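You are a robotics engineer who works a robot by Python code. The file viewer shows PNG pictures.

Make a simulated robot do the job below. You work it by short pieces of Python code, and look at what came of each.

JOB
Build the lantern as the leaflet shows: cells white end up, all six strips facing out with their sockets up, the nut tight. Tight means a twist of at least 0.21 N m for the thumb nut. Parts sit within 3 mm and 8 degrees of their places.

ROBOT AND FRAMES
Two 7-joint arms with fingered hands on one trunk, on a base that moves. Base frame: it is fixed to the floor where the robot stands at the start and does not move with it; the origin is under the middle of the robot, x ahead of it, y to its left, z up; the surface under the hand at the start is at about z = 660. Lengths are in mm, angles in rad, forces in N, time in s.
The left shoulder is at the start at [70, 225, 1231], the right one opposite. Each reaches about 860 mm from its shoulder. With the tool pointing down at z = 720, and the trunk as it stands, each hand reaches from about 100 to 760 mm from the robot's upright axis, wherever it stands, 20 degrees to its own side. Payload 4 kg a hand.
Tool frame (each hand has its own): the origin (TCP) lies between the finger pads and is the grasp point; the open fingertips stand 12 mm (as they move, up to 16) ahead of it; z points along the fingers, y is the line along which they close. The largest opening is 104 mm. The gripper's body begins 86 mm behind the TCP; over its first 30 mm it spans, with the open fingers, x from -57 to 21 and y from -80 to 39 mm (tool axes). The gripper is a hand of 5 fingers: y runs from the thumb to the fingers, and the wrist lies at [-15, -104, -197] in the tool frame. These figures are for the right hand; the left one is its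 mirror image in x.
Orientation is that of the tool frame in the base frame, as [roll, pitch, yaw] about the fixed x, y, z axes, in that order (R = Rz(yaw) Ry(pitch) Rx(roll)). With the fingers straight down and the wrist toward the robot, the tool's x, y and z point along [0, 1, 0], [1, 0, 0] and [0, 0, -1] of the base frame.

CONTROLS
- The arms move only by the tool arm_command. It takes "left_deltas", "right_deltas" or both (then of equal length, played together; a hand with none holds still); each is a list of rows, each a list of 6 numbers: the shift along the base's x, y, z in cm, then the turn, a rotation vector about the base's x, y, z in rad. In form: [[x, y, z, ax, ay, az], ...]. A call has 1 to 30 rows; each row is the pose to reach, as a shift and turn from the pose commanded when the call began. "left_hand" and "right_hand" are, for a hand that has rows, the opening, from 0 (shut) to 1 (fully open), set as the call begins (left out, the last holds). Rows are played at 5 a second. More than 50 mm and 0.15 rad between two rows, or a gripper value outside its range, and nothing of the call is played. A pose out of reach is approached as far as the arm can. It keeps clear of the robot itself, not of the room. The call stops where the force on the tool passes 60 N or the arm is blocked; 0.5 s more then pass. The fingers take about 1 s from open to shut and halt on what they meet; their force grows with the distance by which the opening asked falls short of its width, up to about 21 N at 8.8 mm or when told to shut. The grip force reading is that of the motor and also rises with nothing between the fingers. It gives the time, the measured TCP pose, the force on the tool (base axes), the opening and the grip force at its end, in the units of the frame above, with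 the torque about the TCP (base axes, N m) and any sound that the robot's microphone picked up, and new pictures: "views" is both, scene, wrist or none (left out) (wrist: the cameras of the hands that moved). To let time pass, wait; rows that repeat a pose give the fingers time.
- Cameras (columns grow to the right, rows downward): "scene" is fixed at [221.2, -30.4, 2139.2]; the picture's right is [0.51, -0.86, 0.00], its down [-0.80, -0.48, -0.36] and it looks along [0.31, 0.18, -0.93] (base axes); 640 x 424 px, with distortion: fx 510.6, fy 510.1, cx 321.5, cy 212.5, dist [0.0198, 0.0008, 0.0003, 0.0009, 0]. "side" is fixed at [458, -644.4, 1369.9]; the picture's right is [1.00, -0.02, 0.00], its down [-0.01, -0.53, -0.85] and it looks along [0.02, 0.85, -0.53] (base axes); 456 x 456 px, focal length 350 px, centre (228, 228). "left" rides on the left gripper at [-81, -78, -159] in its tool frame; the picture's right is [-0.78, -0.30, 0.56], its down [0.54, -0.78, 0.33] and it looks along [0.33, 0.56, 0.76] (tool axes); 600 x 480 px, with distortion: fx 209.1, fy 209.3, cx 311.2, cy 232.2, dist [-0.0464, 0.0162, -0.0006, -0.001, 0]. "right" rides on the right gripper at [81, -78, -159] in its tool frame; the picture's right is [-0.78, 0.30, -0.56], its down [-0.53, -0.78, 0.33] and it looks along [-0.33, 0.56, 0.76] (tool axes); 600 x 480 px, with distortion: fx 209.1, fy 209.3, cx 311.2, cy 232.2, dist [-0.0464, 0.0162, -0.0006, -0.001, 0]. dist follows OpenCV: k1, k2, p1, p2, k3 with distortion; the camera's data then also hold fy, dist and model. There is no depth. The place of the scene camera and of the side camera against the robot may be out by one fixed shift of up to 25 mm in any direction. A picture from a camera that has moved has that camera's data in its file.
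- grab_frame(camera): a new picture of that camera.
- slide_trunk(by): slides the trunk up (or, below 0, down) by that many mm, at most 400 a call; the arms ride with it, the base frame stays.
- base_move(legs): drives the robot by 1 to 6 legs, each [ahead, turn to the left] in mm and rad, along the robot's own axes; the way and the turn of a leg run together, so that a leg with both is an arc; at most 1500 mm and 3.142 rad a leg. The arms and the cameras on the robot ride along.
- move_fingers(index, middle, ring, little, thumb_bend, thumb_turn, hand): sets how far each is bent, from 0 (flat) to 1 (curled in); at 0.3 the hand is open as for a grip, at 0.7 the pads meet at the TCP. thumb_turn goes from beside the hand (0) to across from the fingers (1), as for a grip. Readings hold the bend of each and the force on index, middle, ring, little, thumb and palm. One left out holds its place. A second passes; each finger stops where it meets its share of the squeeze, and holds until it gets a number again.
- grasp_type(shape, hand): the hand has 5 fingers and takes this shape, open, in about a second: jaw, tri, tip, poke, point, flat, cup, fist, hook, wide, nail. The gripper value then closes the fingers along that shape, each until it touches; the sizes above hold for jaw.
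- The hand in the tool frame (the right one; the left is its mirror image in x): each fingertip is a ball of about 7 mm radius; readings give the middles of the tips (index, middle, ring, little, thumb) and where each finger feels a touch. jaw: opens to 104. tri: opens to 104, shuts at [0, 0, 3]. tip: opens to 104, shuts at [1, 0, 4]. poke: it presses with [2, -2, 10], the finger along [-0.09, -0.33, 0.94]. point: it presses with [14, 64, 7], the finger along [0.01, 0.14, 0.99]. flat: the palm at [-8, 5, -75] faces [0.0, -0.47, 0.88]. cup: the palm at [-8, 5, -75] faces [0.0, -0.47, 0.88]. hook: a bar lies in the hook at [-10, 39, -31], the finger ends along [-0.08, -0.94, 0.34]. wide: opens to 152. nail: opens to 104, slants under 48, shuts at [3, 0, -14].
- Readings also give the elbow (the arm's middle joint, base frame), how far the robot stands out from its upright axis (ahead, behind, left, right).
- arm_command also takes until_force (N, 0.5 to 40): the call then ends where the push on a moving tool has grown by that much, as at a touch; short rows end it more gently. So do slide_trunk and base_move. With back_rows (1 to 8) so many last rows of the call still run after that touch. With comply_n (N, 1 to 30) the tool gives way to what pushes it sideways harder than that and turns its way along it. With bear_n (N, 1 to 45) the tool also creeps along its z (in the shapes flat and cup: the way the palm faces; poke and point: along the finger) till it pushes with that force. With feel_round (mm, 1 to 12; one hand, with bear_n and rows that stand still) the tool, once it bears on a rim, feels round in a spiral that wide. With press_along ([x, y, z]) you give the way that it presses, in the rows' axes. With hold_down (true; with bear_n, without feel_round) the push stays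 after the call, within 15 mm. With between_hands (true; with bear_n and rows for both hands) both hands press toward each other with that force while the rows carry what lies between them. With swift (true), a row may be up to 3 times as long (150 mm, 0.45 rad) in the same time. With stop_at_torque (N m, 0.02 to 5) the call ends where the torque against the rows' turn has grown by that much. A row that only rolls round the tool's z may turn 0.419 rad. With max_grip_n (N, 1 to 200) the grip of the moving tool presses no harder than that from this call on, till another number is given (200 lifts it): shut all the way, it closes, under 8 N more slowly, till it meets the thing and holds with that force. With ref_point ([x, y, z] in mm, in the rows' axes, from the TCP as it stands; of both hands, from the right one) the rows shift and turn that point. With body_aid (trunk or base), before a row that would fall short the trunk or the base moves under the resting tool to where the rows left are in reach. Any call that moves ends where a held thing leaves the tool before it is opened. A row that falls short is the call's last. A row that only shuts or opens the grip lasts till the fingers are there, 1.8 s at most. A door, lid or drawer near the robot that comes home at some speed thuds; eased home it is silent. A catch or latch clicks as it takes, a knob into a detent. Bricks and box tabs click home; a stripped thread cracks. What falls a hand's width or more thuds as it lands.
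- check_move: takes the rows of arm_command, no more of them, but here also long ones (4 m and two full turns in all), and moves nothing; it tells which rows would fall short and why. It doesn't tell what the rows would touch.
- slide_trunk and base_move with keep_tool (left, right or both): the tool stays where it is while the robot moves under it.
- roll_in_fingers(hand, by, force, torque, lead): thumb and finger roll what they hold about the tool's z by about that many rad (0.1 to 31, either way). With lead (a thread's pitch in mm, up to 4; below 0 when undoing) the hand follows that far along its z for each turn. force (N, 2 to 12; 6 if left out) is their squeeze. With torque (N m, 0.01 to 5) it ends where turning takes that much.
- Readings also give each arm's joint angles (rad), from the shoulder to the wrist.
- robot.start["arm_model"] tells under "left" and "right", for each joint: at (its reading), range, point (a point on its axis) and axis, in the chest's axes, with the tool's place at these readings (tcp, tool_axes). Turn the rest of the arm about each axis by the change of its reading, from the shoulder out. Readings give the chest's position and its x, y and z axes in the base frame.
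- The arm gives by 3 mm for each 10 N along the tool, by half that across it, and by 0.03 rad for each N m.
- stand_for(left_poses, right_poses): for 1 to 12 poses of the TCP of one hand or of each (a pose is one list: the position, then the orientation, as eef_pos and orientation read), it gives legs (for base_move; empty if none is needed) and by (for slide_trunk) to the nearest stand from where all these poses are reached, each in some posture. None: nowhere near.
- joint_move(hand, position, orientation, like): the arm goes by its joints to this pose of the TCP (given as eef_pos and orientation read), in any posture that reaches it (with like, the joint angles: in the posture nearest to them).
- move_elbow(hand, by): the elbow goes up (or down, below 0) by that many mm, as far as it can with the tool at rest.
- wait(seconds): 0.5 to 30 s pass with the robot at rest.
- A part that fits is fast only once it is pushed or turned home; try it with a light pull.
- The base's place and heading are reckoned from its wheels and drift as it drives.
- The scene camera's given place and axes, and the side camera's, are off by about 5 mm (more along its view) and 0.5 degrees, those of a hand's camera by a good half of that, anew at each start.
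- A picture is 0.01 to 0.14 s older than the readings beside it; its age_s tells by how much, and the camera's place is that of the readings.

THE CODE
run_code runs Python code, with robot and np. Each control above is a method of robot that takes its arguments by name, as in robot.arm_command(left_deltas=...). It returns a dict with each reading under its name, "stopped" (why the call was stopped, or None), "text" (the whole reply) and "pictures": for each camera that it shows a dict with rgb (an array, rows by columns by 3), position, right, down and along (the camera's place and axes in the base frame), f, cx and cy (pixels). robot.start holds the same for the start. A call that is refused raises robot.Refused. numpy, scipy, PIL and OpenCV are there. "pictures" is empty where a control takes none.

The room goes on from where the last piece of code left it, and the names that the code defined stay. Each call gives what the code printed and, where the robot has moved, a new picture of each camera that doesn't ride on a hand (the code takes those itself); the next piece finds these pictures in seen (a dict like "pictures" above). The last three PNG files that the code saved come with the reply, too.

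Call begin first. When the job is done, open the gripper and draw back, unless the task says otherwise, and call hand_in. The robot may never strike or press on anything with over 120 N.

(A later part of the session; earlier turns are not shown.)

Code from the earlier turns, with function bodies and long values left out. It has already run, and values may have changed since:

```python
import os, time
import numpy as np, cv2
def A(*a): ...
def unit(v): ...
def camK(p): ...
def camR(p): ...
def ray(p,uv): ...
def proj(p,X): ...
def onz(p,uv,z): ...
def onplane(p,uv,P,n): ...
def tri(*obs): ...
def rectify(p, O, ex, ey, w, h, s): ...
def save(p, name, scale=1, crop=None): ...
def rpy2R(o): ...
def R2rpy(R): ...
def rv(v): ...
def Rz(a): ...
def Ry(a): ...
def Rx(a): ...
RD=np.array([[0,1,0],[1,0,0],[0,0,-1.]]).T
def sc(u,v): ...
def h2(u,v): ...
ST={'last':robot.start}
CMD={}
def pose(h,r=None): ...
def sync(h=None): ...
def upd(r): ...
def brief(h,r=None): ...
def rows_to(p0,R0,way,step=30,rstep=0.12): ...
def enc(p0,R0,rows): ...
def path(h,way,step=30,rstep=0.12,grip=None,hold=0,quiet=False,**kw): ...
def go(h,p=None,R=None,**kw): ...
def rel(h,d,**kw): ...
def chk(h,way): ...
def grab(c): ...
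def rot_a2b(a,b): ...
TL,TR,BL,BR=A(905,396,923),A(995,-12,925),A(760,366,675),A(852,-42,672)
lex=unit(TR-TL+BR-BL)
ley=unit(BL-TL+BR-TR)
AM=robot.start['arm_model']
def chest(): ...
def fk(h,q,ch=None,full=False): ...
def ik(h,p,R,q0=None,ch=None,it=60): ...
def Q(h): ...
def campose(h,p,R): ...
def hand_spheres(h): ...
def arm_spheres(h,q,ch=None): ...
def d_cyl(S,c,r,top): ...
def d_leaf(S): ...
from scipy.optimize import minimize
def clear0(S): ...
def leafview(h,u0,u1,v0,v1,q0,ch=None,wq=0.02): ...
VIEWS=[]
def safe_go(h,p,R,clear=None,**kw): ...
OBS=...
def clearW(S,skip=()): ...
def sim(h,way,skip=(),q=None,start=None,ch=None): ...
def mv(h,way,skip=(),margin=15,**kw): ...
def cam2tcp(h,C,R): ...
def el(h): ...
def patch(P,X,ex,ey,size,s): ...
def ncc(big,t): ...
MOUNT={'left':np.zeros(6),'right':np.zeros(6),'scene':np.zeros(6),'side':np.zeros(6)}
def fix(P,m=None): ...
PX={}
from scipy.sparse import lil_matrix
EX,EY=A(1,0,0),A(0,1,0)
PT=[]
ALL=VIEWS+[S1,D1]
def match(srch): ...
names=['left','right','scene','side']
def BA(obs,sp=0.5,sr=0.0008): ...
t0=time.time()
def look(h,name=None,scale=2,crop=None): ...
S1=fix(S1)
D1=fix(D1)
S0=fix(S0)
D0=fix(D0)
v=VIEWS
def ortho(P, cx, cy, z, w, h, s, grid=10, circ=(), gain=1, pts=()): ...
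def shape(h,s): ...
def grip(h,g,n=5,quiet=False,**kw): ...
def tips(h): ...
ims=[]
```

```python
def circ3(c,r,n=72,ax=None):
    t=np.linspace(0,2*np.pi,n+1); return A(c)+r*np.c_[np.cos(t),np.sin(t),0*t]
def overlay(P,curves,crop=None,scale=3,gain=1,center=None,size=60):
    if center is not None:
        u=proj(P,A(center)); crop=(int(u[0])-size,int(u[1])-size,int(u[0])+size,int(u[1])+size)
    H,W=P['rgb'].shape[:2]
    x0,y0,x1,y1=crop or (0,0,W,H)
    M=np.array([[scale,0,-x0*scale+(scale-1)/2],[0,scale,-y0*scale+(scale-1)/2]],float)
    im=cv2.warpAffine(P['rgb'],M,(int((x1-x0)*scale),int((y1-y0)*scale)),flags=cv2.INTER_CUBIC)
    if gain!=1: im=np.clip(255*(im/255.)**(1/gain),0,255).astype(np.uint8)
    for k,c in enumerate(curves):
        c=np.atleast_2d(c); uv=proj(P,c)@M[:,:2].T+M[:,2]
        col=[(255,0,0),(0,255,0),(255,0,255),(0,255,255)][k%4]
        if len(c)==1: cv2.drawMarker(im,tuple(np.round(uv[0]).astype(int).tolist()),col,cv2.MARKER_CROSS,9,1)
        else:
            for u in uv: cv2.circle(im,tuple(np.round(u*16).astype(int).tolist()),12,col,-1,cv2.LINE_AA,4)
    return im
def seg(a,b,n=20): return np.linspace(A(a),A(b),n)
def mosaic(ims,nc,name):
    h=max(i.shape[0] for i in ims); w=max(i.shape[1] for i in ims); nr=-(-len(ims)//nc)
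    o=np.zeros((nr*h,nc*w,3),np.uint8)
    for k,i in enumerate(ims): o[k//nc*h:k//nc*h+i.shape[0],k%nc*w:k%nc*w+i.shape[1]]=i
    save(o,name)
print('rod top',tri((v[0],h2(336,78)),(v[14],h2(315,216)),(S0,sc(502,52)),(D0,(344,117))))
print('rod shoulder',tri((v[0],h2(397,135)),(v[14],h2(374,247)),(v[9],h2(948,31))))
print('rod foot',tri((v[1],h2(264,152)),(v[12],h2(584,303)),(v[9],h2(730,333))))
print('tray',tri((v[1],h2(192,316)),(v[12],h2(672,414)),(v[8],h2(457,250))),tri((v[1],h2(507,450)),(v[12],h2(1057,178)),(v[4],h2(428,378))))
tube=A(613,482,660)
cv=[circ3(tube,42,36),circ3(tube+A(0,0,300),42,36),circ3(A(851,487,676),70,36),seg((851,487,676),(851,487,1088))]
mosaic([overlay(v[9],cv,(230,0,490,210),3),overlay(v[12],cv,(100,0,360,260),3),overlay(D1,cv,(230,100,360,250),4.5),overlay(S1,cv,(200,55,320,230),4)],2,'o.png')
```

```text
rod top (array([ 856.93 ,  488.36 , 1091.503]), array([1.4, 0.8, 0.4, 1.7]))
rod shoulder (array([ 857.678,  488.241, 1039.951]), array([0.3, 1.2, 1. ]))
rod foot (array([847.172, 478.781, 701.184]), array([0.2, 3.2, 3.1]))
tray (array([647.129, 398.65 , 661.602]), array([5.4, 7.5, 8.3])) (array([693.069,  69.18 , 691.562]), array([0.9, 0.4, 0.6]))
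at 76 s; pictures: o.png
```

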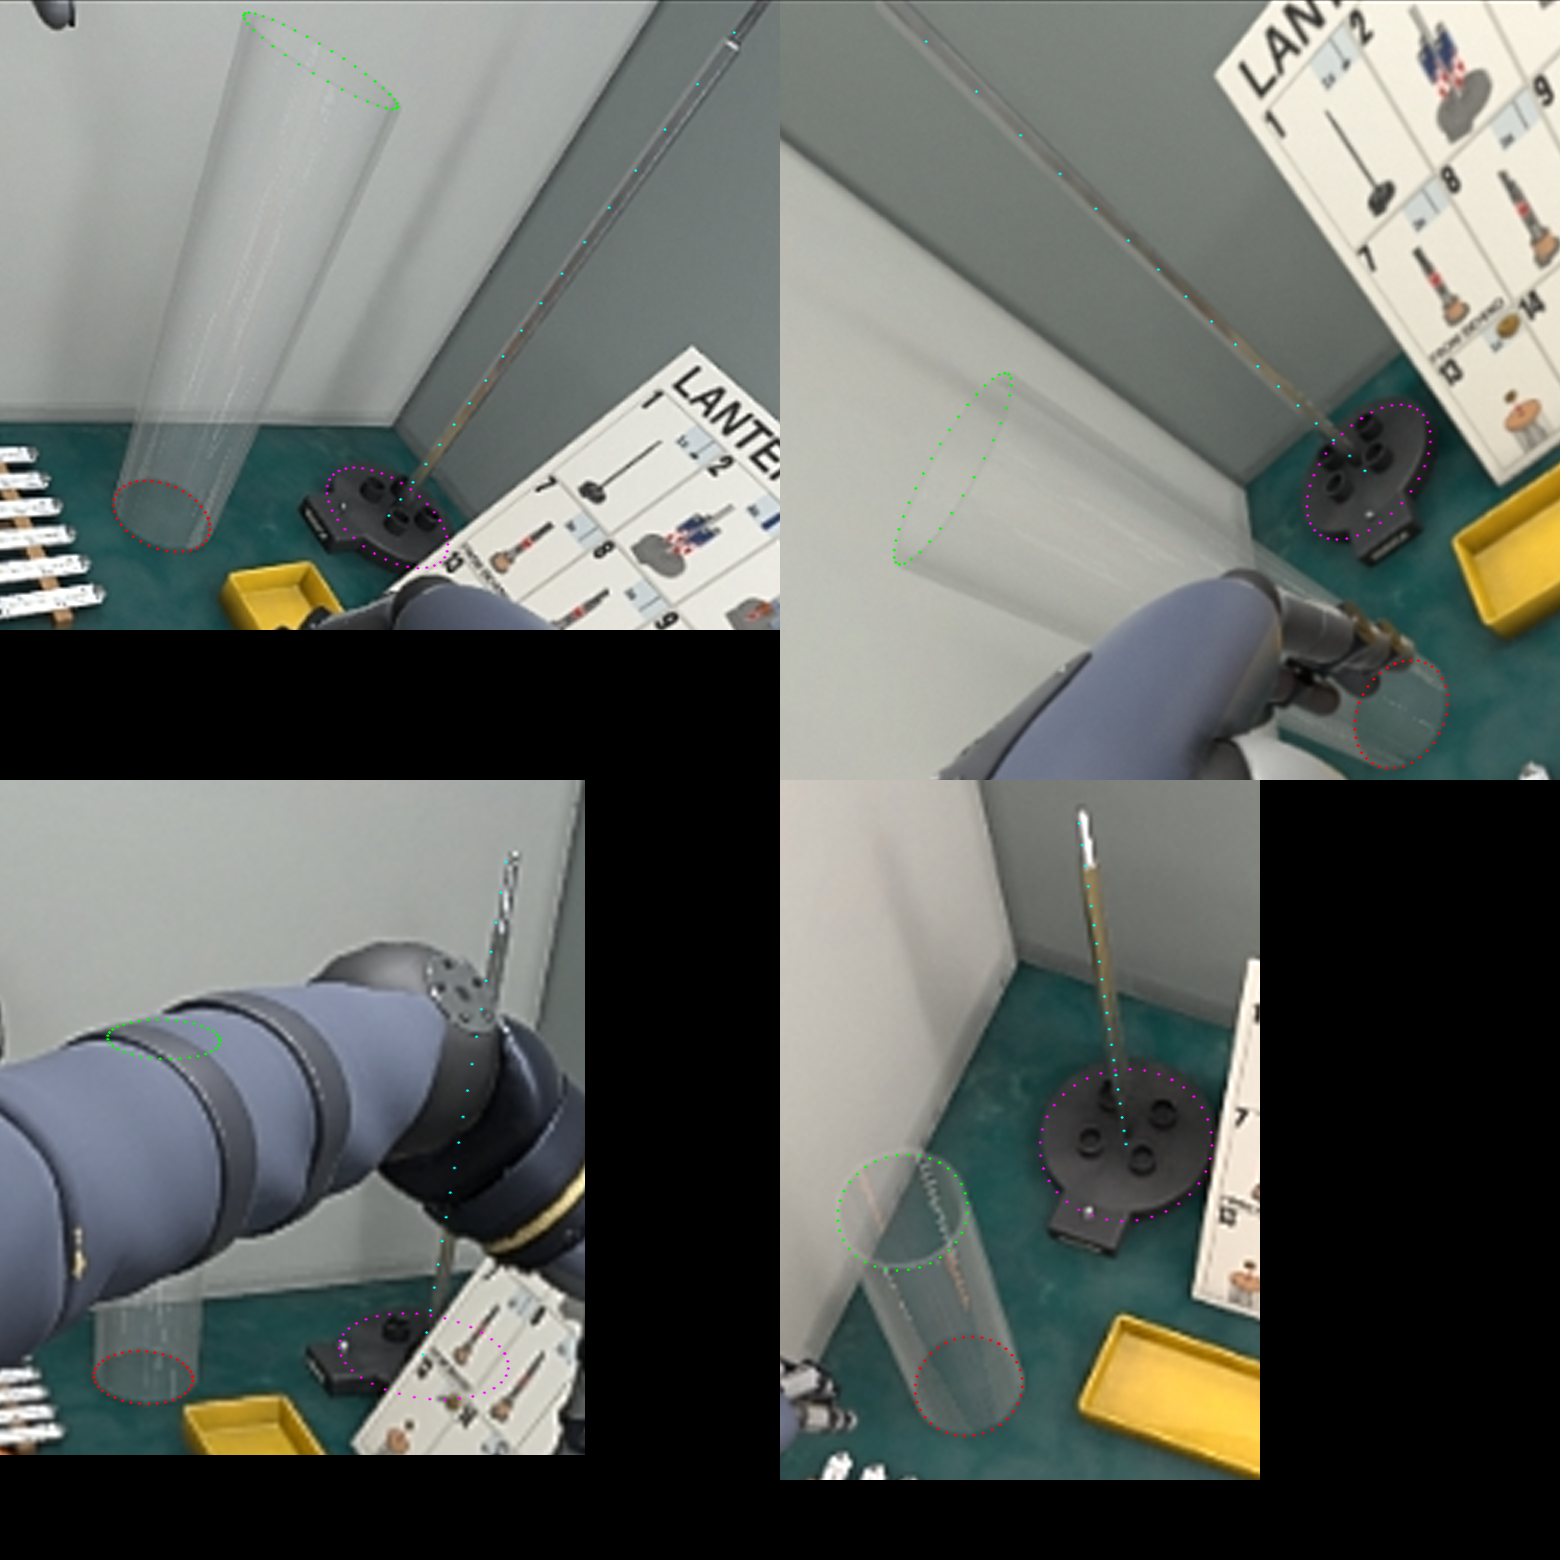

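```python
lib7 = r'''
OTHER={'left':'right','right':'left'}
def d_sph(S,T): return (np.linalg.norm(S[:,None,:3]-T[None,:,:3],axis=2)-S[:,None,3]-T[None,:,3]).min()
def body_d(S,ch=None):
    cp,cR=ch or chest(); X=(S[:-4,:3]-cp)@cR
    e=np.maximum(np.abs(X-A(0,0,-90))-A(120,130,190),0); return (np.linalg.norm(e,axis=1)-S[:-4,3]).min()
def plan_view(h,T,dirn,dist,q0=None,margin=30,other=None,extra=None,skip=(),wq=0.03,T2=None,ch=None):
    T=A(T); C=T+unit(dirn)*dist; q0=Q(h) if q0 is None else A(q0)
    So=arm_spheres(OTHER[h],Q(OTHER[h]))[0] if other is None else other
    if extra is not None: So=np.vstack([So,extra])
    lo,hi=np.array(AM[h]['range']).T
    TT=np.array([T]+(list(T2) if T2 is not None else []))
    def ev(q):
        S,p,R=arm_spheres(h,q,ch); c=campose(h,p,R)
        d=TT-c['position']; fr=(d@c['along'])/np.linalg.norm(d,axis=1)
        uv=np.clip(proj(c,TT),-2000,2000); x=uv[:,0] if h=='right' else 612-uv[:,0]; y=uv[:,1]
        free=np.maximum(240-x,140-y)
        cl=min(clearW(S,skip)[0],d_sph(S,So),body_d(S,ch)-10)
        con=np.r_[(cl-margin)/12,(fr-0.6)*10,(fr>0.4)*np.minimum.reduce([(x-60)/50,(540-x)/50,(y-55)/50,(425-y)/50,free/50])]
        return c,con,p,R,uv,cl
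    def f(q):
        c,con,*_=ev(q); return ((c['position']-C)**2).sum()/40**2+wq*((q-q0)**2).sum()+3*(np.minimum(con,0)**2).sum()
    bd=list(zip(lo+.2,hi-.2)); bd[3]=(0.5,2.35)
    o=minimize(f,np.clip(q0,*np.array(bd).T),bounds=bd,method='L-BFGS-B',options=dict(maxiter=100))
    c,con,p,R,uv,cl=ev(o.x)
    print('view: cam',c['position'].round(),'want',C.round(),'uv',uv.round().tolist(),'clear %.0f'%cl,'q',o.x.round(2),'tcp',p.round())
    return p,R,o.x
def sim(h,way,skip=(),q=None,start=None,ch=None,extra=None):
    q=Q(h) if q is None else q; m=(1e9,''); emax=0
    So=arm_spheres(OTHER[h],Q(OTHER[h]))[0]
    for pp,RR in rows_to(*(start or CMD[h]),way,25,0.12):
        q,e=ik(h,pp,RR,q,ch); emax=max(emax,e); S=arm_spheres(h,q,ch)[0]
        m=min(m,clearW(S,skip))
        if 'arm' not in skip: m=min(m,(d_sph(S,So),'arm'))
        if extra is not None: m=min(m,(d_sph(S,extra),'extra'))
    return (round(float(m[0]),1),m[1]),round(emax,4),q
def frame(z,y):
    z=unit(z); y=A(y); y=unit(y-z*(y@z)); return np.c_[np.cross(y,z),y,z]
def side(h,yaw,tilt=0):
    # handshake pose, index on top; fingers point along yaw, tilted down by tilt
    return Rz(yaw)@Ry(tilt)@frame((1,0,0),(0,1 if h=='left' else -1,0))
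def trunk(by,**kw):
    r=upd(robot.slide_trunk(by=float(by),**kw)); sync(); print('trunk',r['chest position'],r['stopped']); return r
'''
open('lib7.py','w').write(lib7); exec(lib7)
OBS.update(tube=((613,482),42,961),rod=((857,488),7,1092),base=((857,488),72,700),housing=((454,230),50,742),tray1=((680,350),50,693),tray2=((700,240),50,693),tray3=((725,110),50,693))
mv('left',(A(470,260,1040),RD))
p,R,q=plan_view('right',A(470,260,1050),(0,-1,0),170)
print(sim('right',[(p,R)]))
```

```text
L t=78 p [470.3, 258.6, 1041.0] F [0.0, 0.5, -1.2] T [0.0, 0.0, -0.03] gap 103.6 grip 0.0 ff [0.0, 0.0, 0.0, 0.0, 0.0, 0.0]  
view: cam [ 470.   90. 1050.] want [ 470.   90. 1050.] uv [[60.0, 202.0]] clear 93 q [ 0.94  0.26 -1.48  1.66 -1.88  0.62 -1.21] tcp [387. 208. 919.]
((92.5, 'arm'), 0.0001, array([ 0.976,  0.266, -1.531,  1.658, -1.86 ,  0.584, -1.184]))
at 78 s; pictures: scene, side
```

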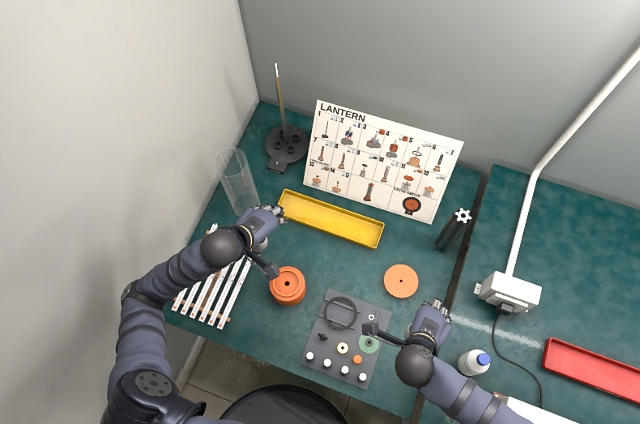

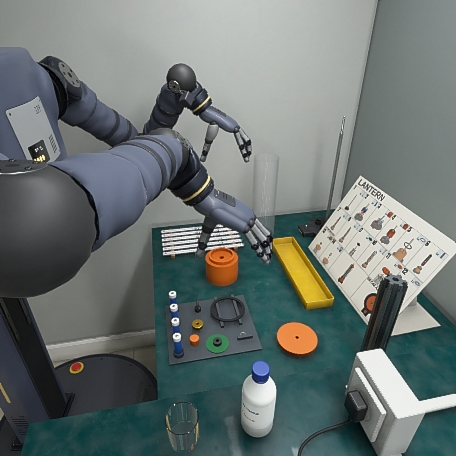

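```python
el('left')
mv('right',(p,R))
def toolview(P,h,x=0,w=150,hh=130,s=4):
    p,R=pose(h); im=np.ascontiguousarray(rectify(P,p+R@A(x,-w/2,-(hh-25)),R[:,1],R[:,2],w,hh,s))
    for yy in range(-70,71,10):
        for zz in range(-100,21,10): cv2.circle(im,(int((yy+w/2)*s),int((zz+hh-25)*s)),2 if yy==0 or zz==0 else 1,(255,0,0),-1)
    return im
ims=[]
for s,gs in [('tri',(0.6,0.2)),('tip',(0.2,)),('nail',(0.45,0.2))]:
    shape('left',s)
    for g in gs:
        grip('left',g,6,quiet=True); ims.append(toolview(look('right'),'left',s=3.4)); print(s,g,ST['last']['left_finger_gap'],tips('left')[[0,1,4]].tolist())
shape('left','wide'); ims.append(toolview(look('right'),'left',s=3.4)); print(tips('left').tolist())
shape('left','tri')
mosaic(ims,3,'sh.png')
```

```text
q [ 0.513  0.675 -0.183  2.297  0.665 -1.906  0.583] elbow [217.6, 427.0, 1014.4] out [555.0, 270.0, 506.0, 508.0] chest z 1231.6 clear (np.float64(50.924071471559586), 'lwall')
R t=81 p [388.8, 205.6, 918.0] F [0.4, 0.5, 0.0] T [0.0, 0.01, 0.01] gap 98.5 grip 0.0 ff [0.0, 0.0, 0.1, 0.0, 0.1, 0.0]  
tri 0.6 61.5 [[-8.4, 38.5, 3.5], [8.8, 39.8, 4.7], [-0.2, -39.1, 2.9]]
tri 0.2 20.2 [[-9.2, 17.3, 3.8], [9.4, 17.7, 3.7], [-0.1, -19.5, 2.9]]
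tip 0.2 17.7 [[-0.1, 17.0, 3.4], [8.7, -3.8, -47.4], [0.1, -18.3, 3.1]]
nail 0.45 48.4 [[-1.2, 29.8, -14.2], [8.7, -3.8, -47.4], [-1.6, -31.4, -14.4]]
nail 0.2 20.2 [[-2.0, 16.8, -13.2], [9.2, -3.7, -47.8], [-1.7, -18.1, -15.2]]
[[-6.3, 81.1, -13.3], [11.0, 81.1, -12.1], [28.6, 77.5, -11.7], [47.1, 71.1, -29.9], [2.0, -81.6, -13.4]]
at 98 s; pictures: scene, side, sh.png
```

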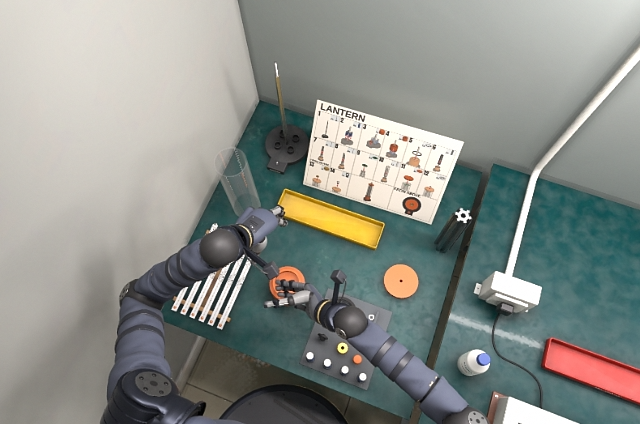

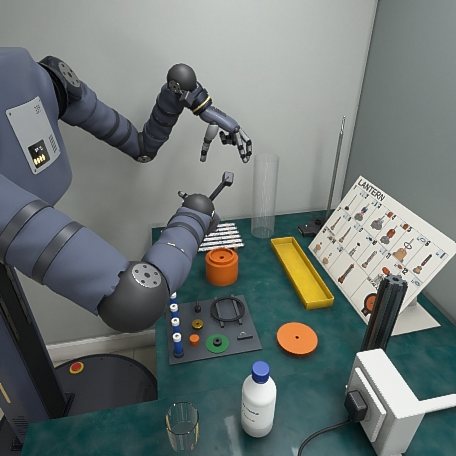

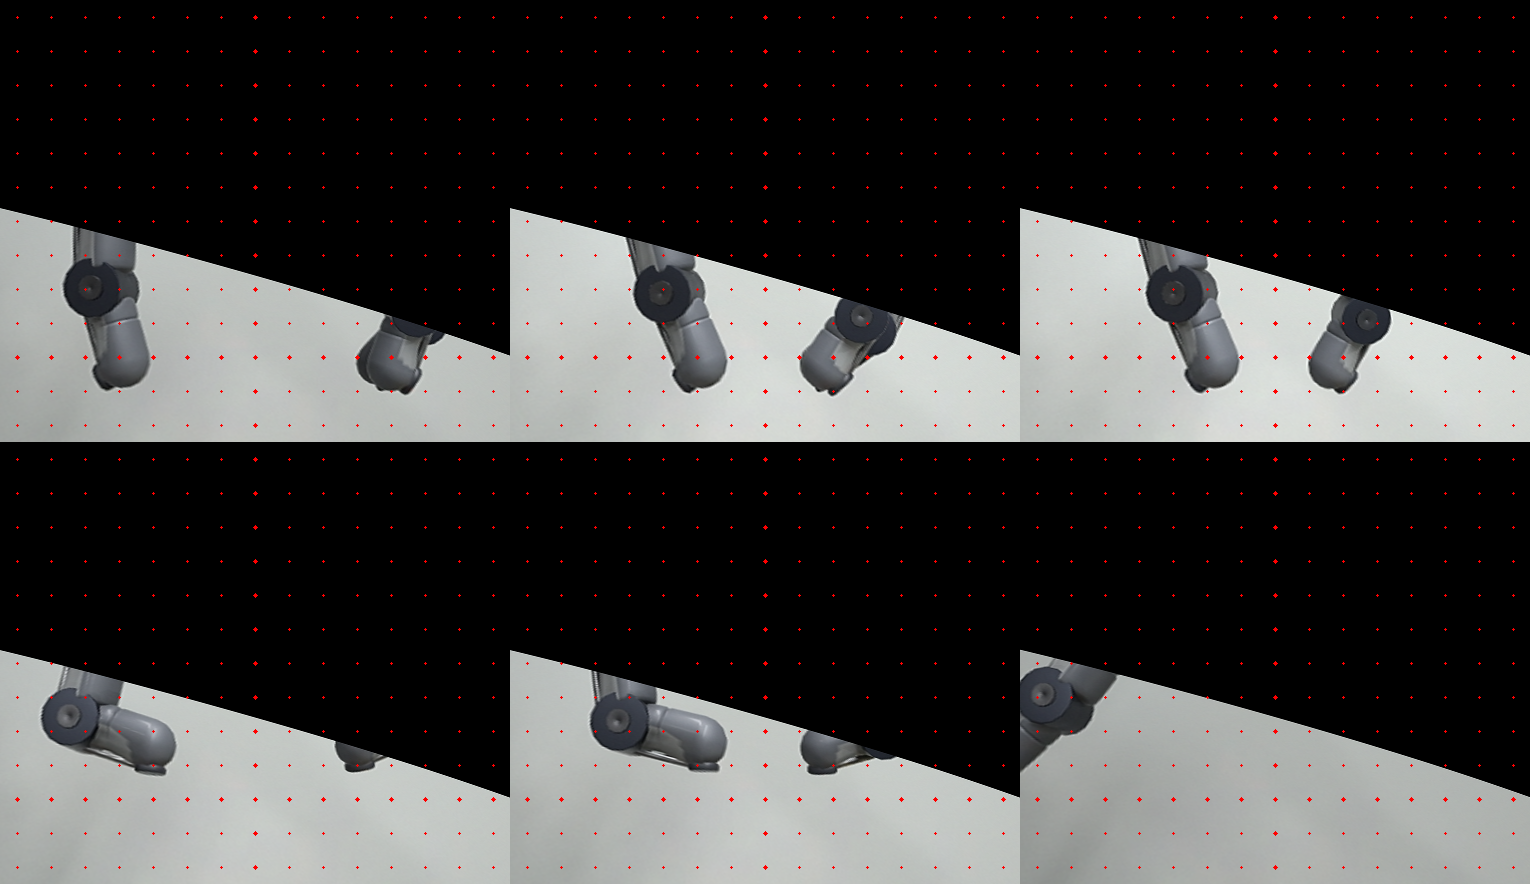

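```python
mv('right',[(A(430,0,900),Rz(20)@RD),(A(480,-130,900),Rz(10)@RD)]); el('right')
shape('left','jaw')
Rg=side('left',0,6)
way=[(A(560,260,1080),Ry(-40)@Rz(20)@RD),(A(640,330,1080),side('left',0,15))]
print(sim('left',way), chk('left',way))
q=sim('left',way)[2]
cp,cR=chest(); ch=(cp+A(0,0,-90),cR)
way2=[(A(740,440,1040),Rg),(A(800,488,1024),Rg),(A(855,488,1018),Rg)]
print(sim('left',way2,skip=('rod',),q=q,start=(way[-1][0]+A(0,0,-90),way[-1][1]),ch=ch))
q=sim('left',way2,skip=('rod',),q=q,start=(way[-1][0]+A(0,0,-90),way[-1][1]),ch=ch)[2]
S=arm_spheres('left',q,ch)[0]; print(d_cyl(S,*OBS['tube']).round(), fk('left',q,ch,True)[2][[3,5]])
```

```text
R t=105 p [479.6, -131.4, 898.5] F [-0.6, -0.1, -0.1] T [0.01, -0.01, -0.01] gap 98.5 grip 0.0 ff [0.0, 0.0, 0.0, 0.1, 0.0, 0.0]  
  q [ 1.531  0.785 -2.007  2.136 -2.562  1.07  -1.6  ] elbow [313.5, -445.3, 1214.5] out [558.0, 270.0, 508.0, 520.0] chest z 1231.8 clear (np.float64(84.21463294443987), 'bottle')
((47.7, 'lwall'), 0.0, array([ 0.346, -0.092,  0.068,  1.946, -0.759, -1.043,  1.874])) every row is in reach
left fingertips at the last pose, as now bent (base frame): [[644.0, 389.0, 1086.0], [639.0, 389.0, 1069.0], [632.0, 390.0, 1054.0], [610.0, 387.0, 1044.0], [640.0, 271.0, 1080.0]]
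((14.0, 'tube'), 0.0009, array([ 1.063,  0.188,  0.259,  0.641, -1.144, -0.404,  2.505]))
[211. 206. 198. 176. 205. 178. 161. 129. 114. 164. 120.  70.  54.  44.  39. 147. 120. 215. 162. 112.  71.  45.  43. 430. 356. 284. 215.] [[ 360.892  292.248 1001.428]
 [ 657.039  383.474 1023.897]]
at 107 s; pictures: scene, side
```

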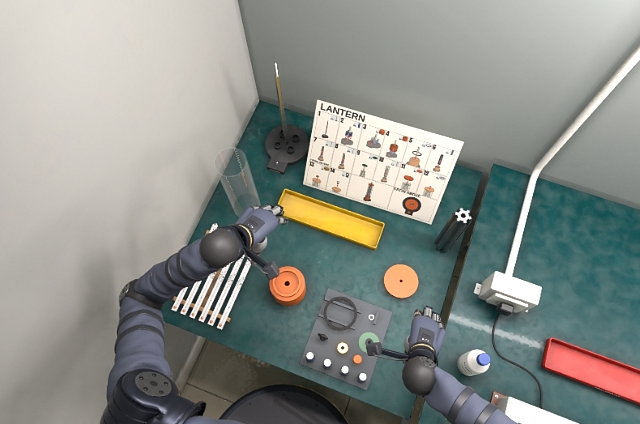

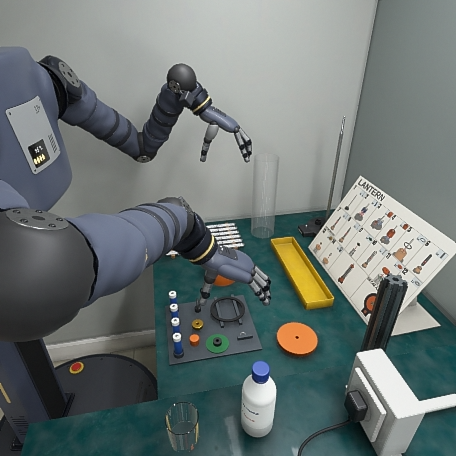

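```python
mv('right',(A(480,-130,980),None),quiet=True)
mv('left',[(A(560,260,1100),Ry(-40)@Rz(20)@RD),(A(660,350,1160),side('left',0,12))]); el('left')
trunk(-80)
way2=[(A(740,450,1075),Rg),(A(790,488,1050),Rg)]
print(sim('left',way2))
mv('left',way2,step=20); el('left')
P=look('left','l.png')
rod=A(857,488,0)
save(overlay(P,[seg(rod+A(0,0,680),rod+A(0,0,1091),30),circ3(rod+A(0,0,678),70)],(250,100,520,400),4,1.5),'o.png')
```

```text
L t=116 p [659.2, 350.9, 1160.0] F [0.4, -0.4, -0.3] T [-0.05, -0.03, -0.03] gap 97.0 grip 0.1 ff [0.1, 0.0, 0.0, 0.0, 0.0, 0.0]  
  q [ 0.536  0.215 -0.096  1.937 -0.583 -1.297  2.014] elbow [252.4, 292.9, 962.6] out [673.0, 270.0, 428.0, 527.0] chest z 1230.8 clear (np.float64(155.617262160569), 'tube')
trunk [0.0, 0.3, 1152.7] None
((47.3, 'tube'), 0.0001, array([ 0.79 ,  0.346, -0.   ,  1.178, -0.582, -0.702,  2.266]))
L t=121 p [792.0, 487.1, 1049.9] F [0.6, 0.1, -0.7] T [-0.04, -0.01, 0.01] gap 97.0 grip 0.1 ff [0.0, 0.0, 0.0, 0.0, 0.1, 0.1]  
  q [ 0.798  0.339  0.009  1.178 -0.572 -0.703  2.238] elbow [306.1, 334.1, 946.5] out [805.0, 270.0, 564.0, 527.0] chest z 1151.8 clear (np.float64(49.9959671905184), 'tube')
at 122 s; pictures: scene, side, l.png, o.png
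```

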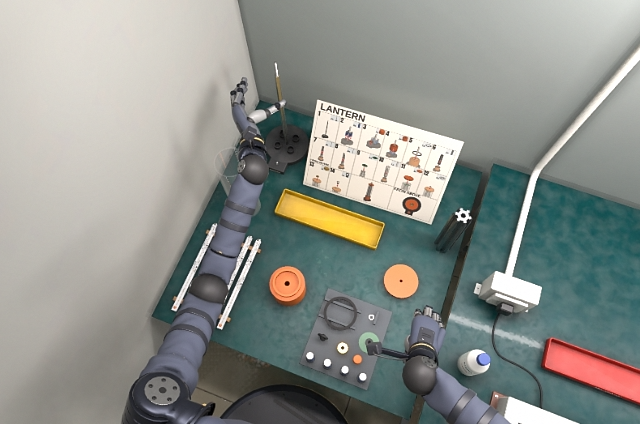

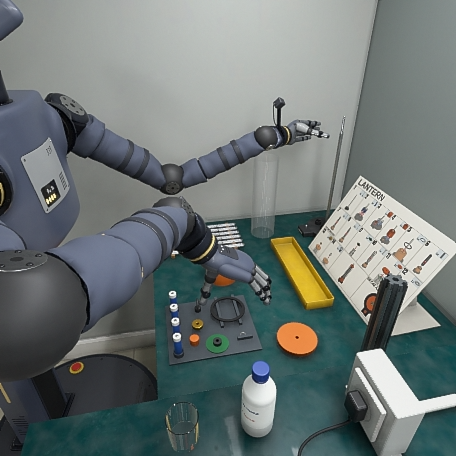

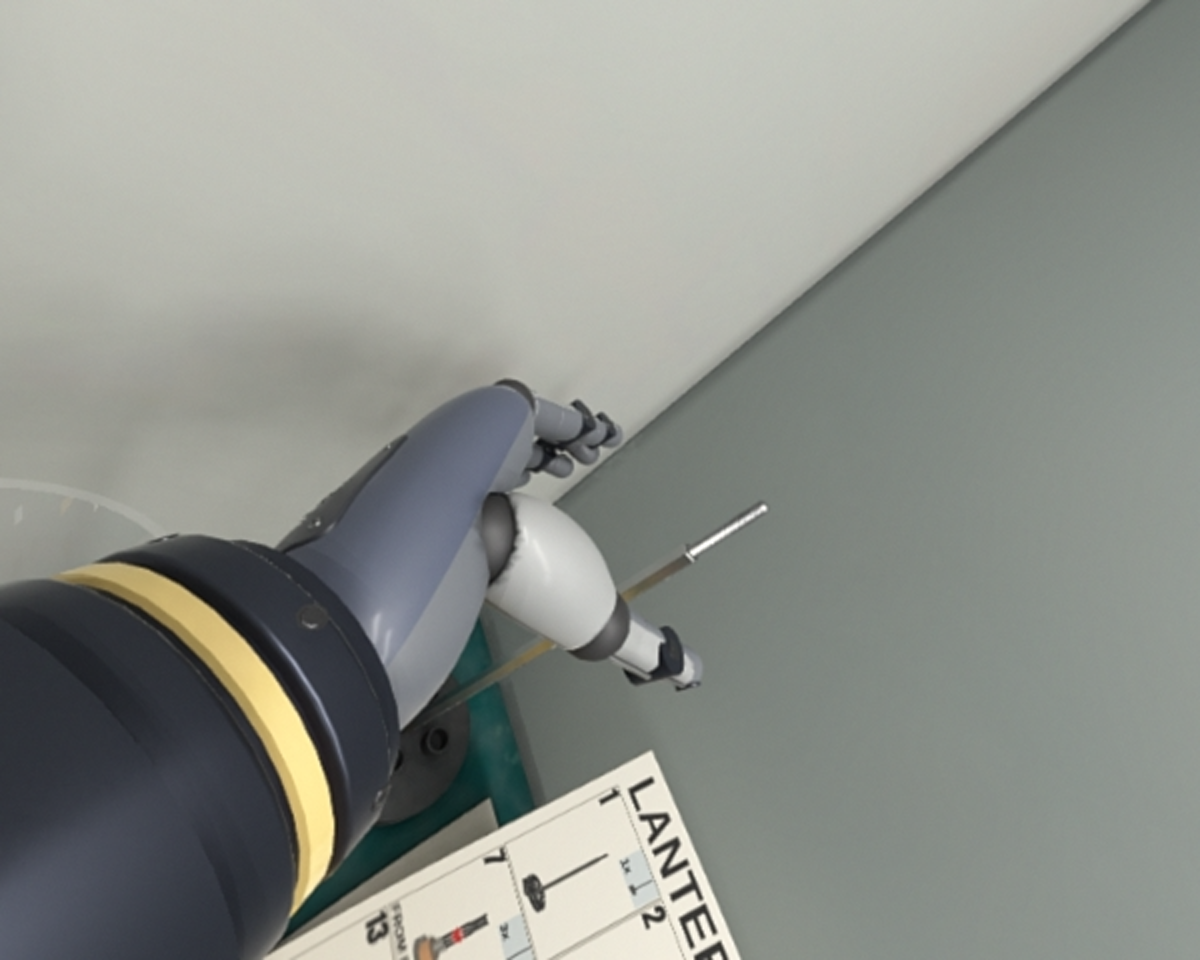

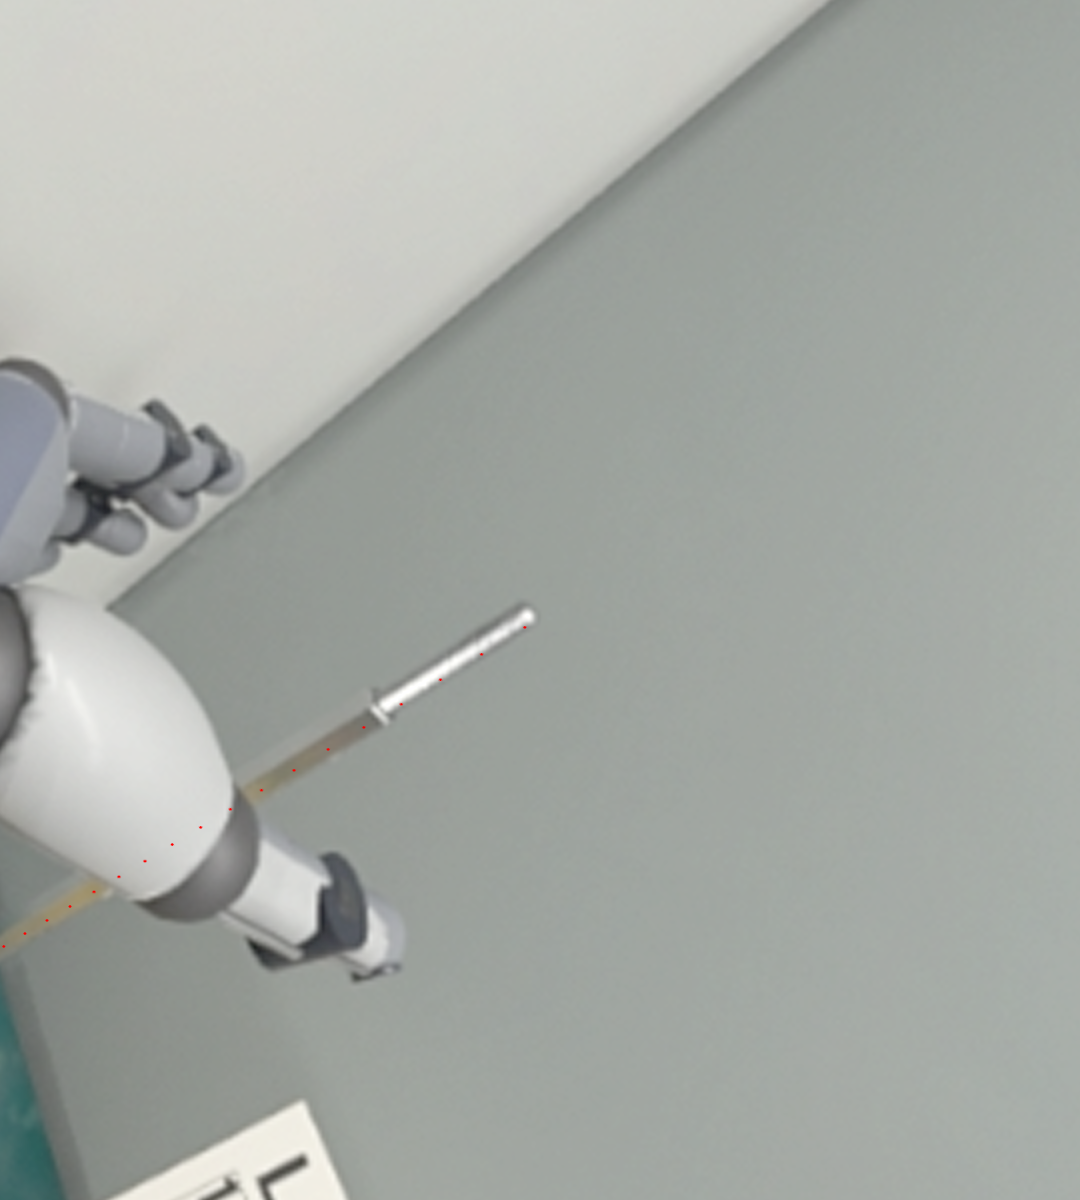

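```python
def oc(crop,s,u,v_): return (crop[0]+(u-(s-1)/2)/s, crop[1]+(v_-(s-1)/2)/s)
cr=(250,100)
Xt,res=tri((v[0],h2(336,78)),(v[14],h2(315,216)),(S0,sc(502,52)),(D0,(344,117)),(P,oc(cr,4,527,612))); print(Xt,res)
Xs,res=tri((v[0],h2(397,135)),(v[14],h2(374,247)),(v[9],h2(948,31)),(P,oc(cr,4,378,707))); print(Xs,res)
rod=A(857.5,490,0)
mv('left',(A(830,490,1022),Rg),skip=('rod',),grip=0.6,step=15)
mv('left',(A(855.5,490,1017),Rg),skip=('rod',),step=10,hold=2)
P=look('left')
save(overlay(P,[seg(rod+A(0,0,680),rod+A(0,0,1091),30),circ3(rod+A(0,0,678),70)],(200,150,470,400),4,1.5),'o.png')
```

```text
[ 857.143  489.124 1091.913] [1.  0.2 1.2 2.2 2.6]
[ 859.591  490.033 1040.043] [1.6 1.  1.1 1.7]
L t=126 p [830.7, 489.3, 1021.7] F [-0.5, 0.3, 0.0] T [0.02, 0.08, 0.02] gap 61.3 grip 0.0 ff [0.1, 0.1, 0.0, 0.1, 0.0, 0.0]  
L t=127 p [857.3, 489.8, 1014.8] F [-0.3, 0.2, 0.5] T [-0.02, -0.02, 0.01] gap 61.7 grip 0.1 ff [0.0, 0.0, 0.0, 0.0, 0.0, 0.0]
at 127 s; pictures: scene, side, o.png
```

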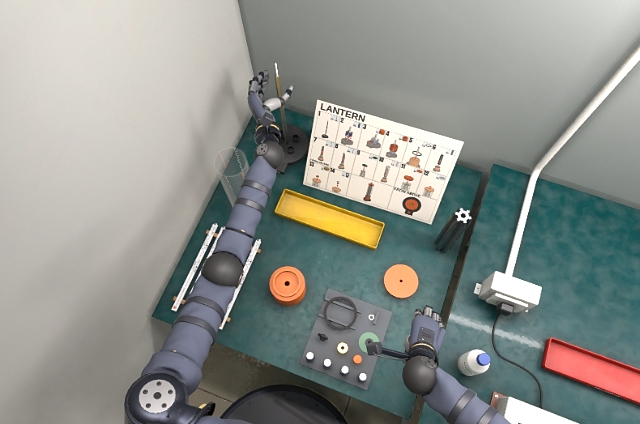

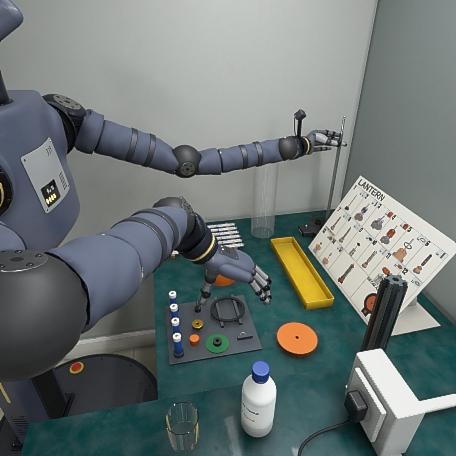

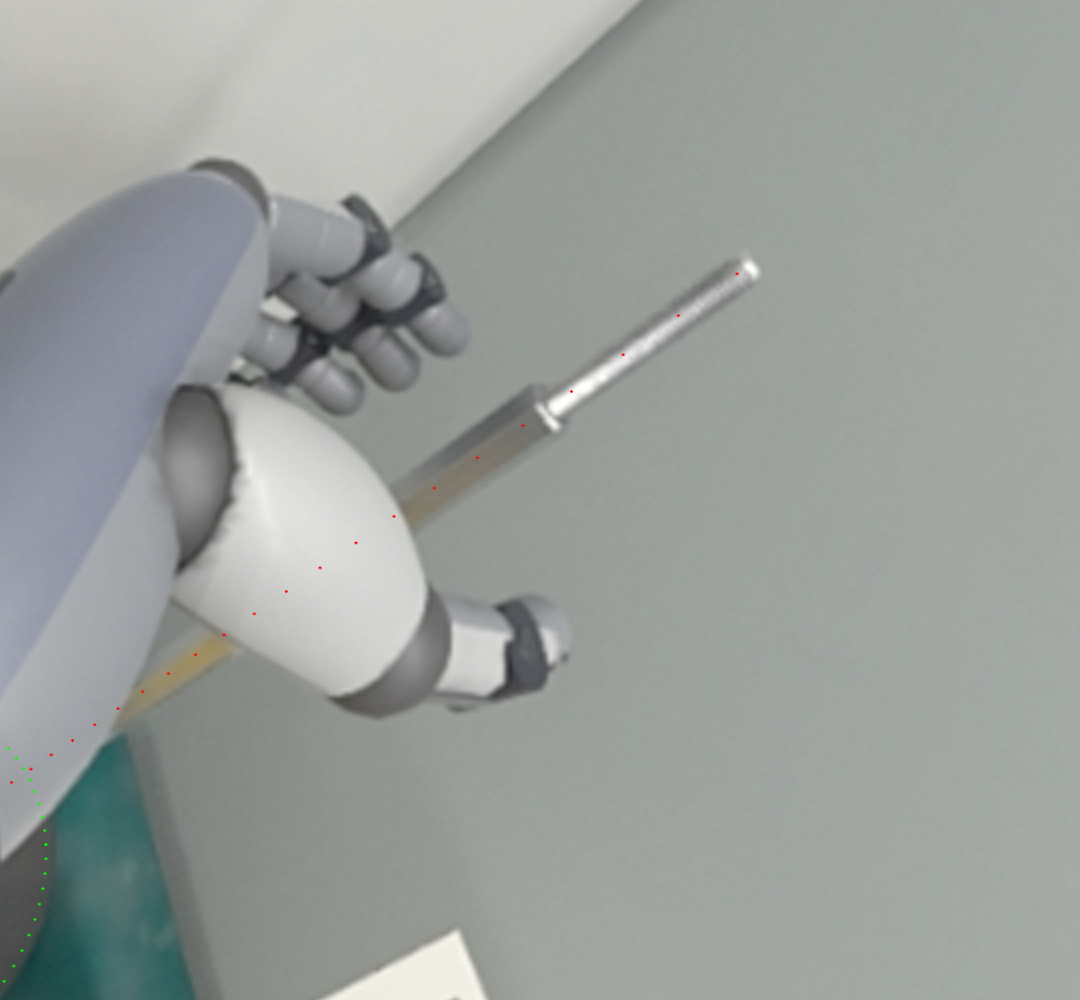

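```python
mv('left',(A(820,490,1028),Rg),skip=('rod',),step=15,quiet=True)
shape('left','tri')
grip('left',0.45,4,quiet=True)
mv('left',[(A(840,490,1020),Rg),(A(855,490,1018),Rg)],skip=('rod',),step=8,hold=2)
r=grip('left',0,10,max_grip_n=6); print(tips('left').tolist())
r=grip('left',0,6,max_grip_n=200); print(r['text'])
P=look('left')
save(overlay(P,[seg(rod+A(0,0,680),rod+A(0,0,1091),30)],(200,150,470,400),4,1.5),'o.png')
```

```text
L t=132 p [856.6, 488.1, 1018.3] F [0.1, 0.5, 0.3] T [0.01, -0.04, 0.02] gap 44.7 grip 0.0 ff [0.1, 0.0, 0.1, 0.0, 0.0, 0.0]  
L t=136 p [855.8, 489.5, 1018.4] F [1.0, 3.5, -0.3] T [0.01, 0.01, 0.02] gap 8.2 grip 6.0 ff [3.8, 3.8, 0.1, 0.0, 4.8, 0.1]  
[[-9.6, 12.1, 4.6], [8.8, 12.3, 3.5], [25.0, -5.3, -65.8], [37.3, -4.3, -71.0], [0.6, -11.8, 2.9]]
L t=137 p [856.0, 489.4, 1018.1] F [2.8, 2.6, 0.1] T [0.0, 0.01, 0.1] gap 7.1 grip 21.2 ff [10.1, 10.2, 0.1, 0.0, 17.9, 0.1]  
clock: 137.1
left_eef_pos: [856.0, 489.4, 1018.1]
left_orientation: [-3.138, 1.454, -3.139]
left_ft_force: [2.8, 2.6, 0.1]
left_mean force: [1.91, 2.54, 0.18]
left_wrist_torque: [0.0, 0.01, 0.1]
left_finger_gap: 7.1
left_finger_force: 21.2
left_shape: tri
left_bend: [0.66, 0.67, 1.0, 1.0, 0.67, 1.0]
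left_finger forces: [10.1, 10.2, 0.1, 0.0, 17.9, 0.1]
left_fingertips: [[-8.9, 11.3, 4.1], [8.4, 11.8, 4.3], [25.2, -4.3, -64.9], [37.3, -4.3, -71.0], [-0.9, -9.6, 2.7]]
left_touch: [[-9.3, 7.7, 3.9], [8.0, 6.5, 5.1], -, -, [0.0, -6.3, 2.1]]
left_joint angles: [1.052, 0.265, 0.023, 0.616, -1.018, -0.466, 2.625]
left_elbow: [357.5, 314.4, 1009.1]
right_eef_pos: [481.7, -129.9, 898.9]
right_orientation: [3.14, -0.003, 1.752]
right_ft_force: [0.0, -0.2, 0.5]
right_mean force: [-0.1, -0.06, 0.03]
right_wrist_torque: [0.01, -0.01, 0.01]
right_finger_gap: 98.5
right_finger_force: 0.0
right_shape: jaw
right_bend: [0.3, 0.3, 0.3, 0.32, 0.34, 0.97]
right_finger forces: [0.0, 0.0, 0.0, 0.1, 0.1, 0.0]
right_fingertips: [[5.7, 58.3, 2.3], [-11.1, 59.5, 4.1], [-28.0, 59.6, 0.2], [-42.0, 54.9, -18.5], [-0.3, -60.2, 0.9]]
right_joint angles: [1.731, 0.82, -1.955, 2.22, -2.318, 1.129, -1.688]
right_elbow: [306.7, -455.8, 1183.3]
left joints allow a turn about the tool's z of: [0.175, -1.222]
trunk travel left (down, up): [-646.0, 294.0]
robot x, y, heading: [0.1, -0.2, -0.0]
stands out: [872.0, 270.0, 541.0, 526.0]
chest position: [0.6, 1.4, 1151.8]
chest axes: [[1.0, 0.0, -0.0005], [0.0, 1.0, -0.0005], [0.0005, 0.0005, 1.0]]
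at 137 s; pictures: scene, side, o.png
```

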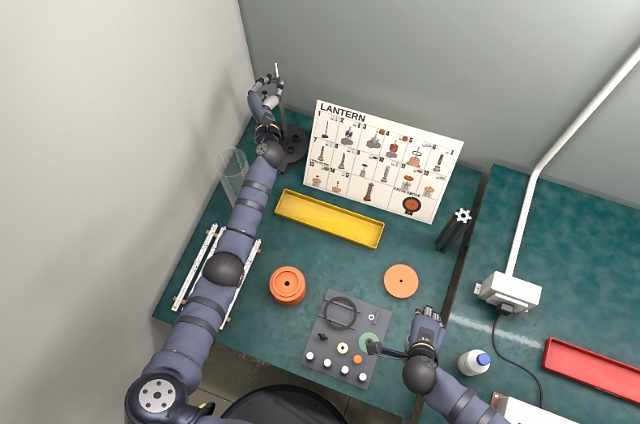

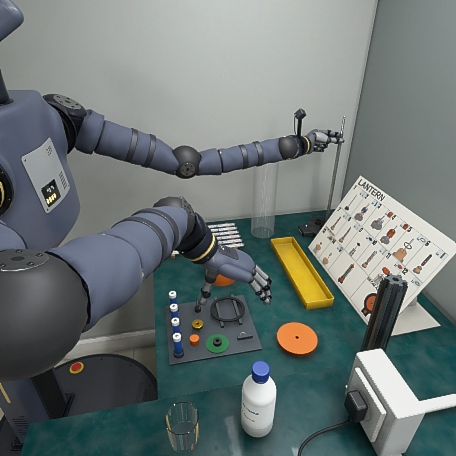

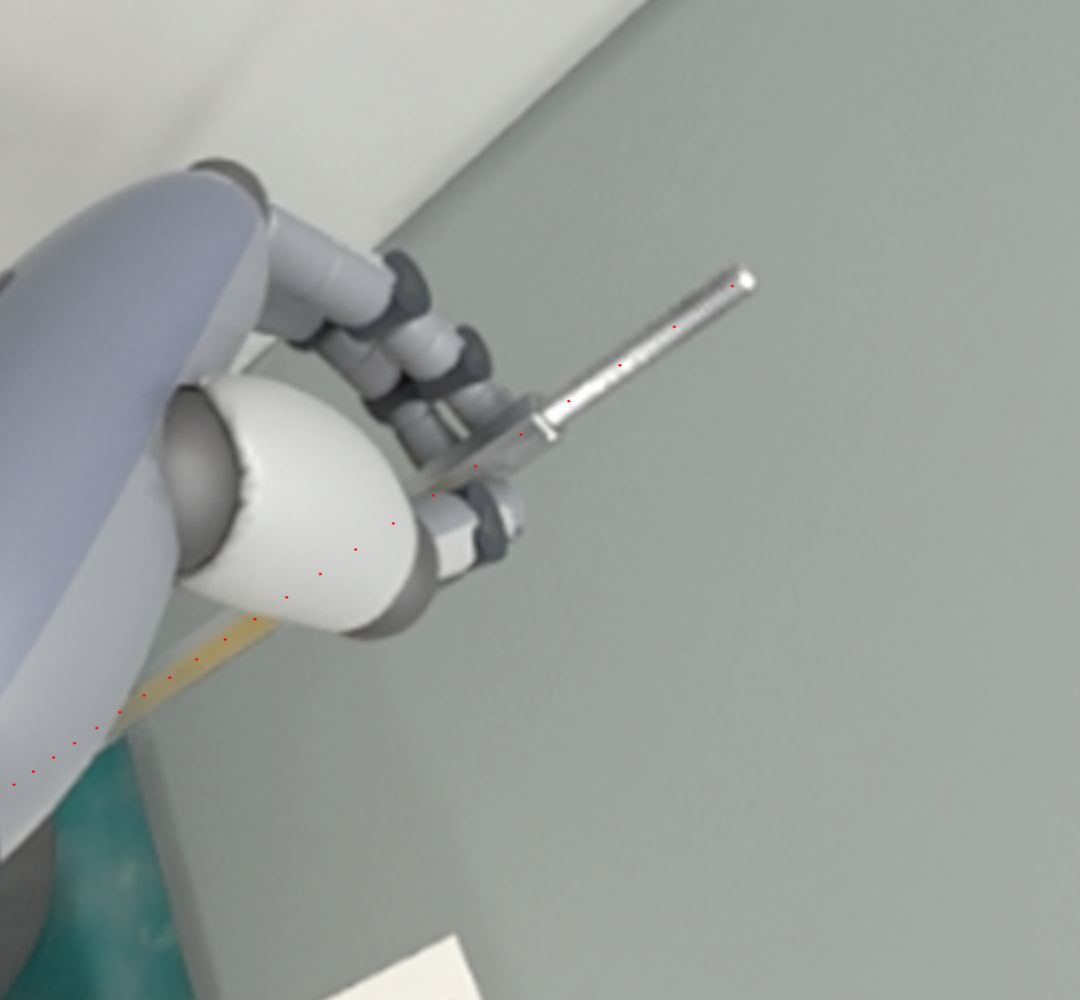

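```python
def mf(h,t=0.6):
    r=upd(robot.wait(seconds=t)); return A(r.get(h+'_mean force',r[h+'_ft_force']))
p0=CMD['left'][0].copy()
for dz in (1,2,3,4,5,6):
    go('left',p0+A(0,0,dz),hold=2,quiet=True); F=mf('left'); print(dz,pose('left')[0],F,ST['last']['left_finger forces'],tips('left')[[0,1,4],0])
    if F[2]<-11: break
P=look('left')
save(overlay(P,[seg(rod+A(0,0,680),rod+A(0,0,1091),30)],(200,150,470,400),4,1.5),'o.png')
```

```text
1 [ 856.1  489.8 1018.1] [2.11 2.27 0.04] [10.1, 10.3, 0.1, 0.1, 17.8, 0.0] [-8.9  8.4 -0.9]
2 [ 856.1  490.  1018.6] [ 1.43  1.7  -1.47] [10.3, 10.3, 0.1, 0.0, 18.6, 0.0] [-8.9  9.1  0.2]
3 [ 855.3  490.5 1018.5] [ 1.21  1.02 -3.01] [10.3, 10.2, 0.0, 0.0, 19.3, 0.0] [-8.9  9.1 -0.6]
4 [ 855.5  490.7 1018.8] [ 0.19  0.56 -5.59] [10.3, 10.3, 0.0, 0.0, 20.0, 0.0] [-8.9  9.1 -0.6]
5 [ 857.2  491.4 1019.1] [-1.47 -0.11 -8.36] [10.3, 10.4, 0.1, 0.0, 20.9, 0.0] [-8.9  9.1 -0.6]
6 [ 857.1  490.1 1020.6] [-0.5   1.34 -9.09] [10.9, 10.4, 0.0, 0.0, 19.7, 0.0] [-8.9  9.1  0.9]
at 145 s; pictures: scene, side, o.png
```

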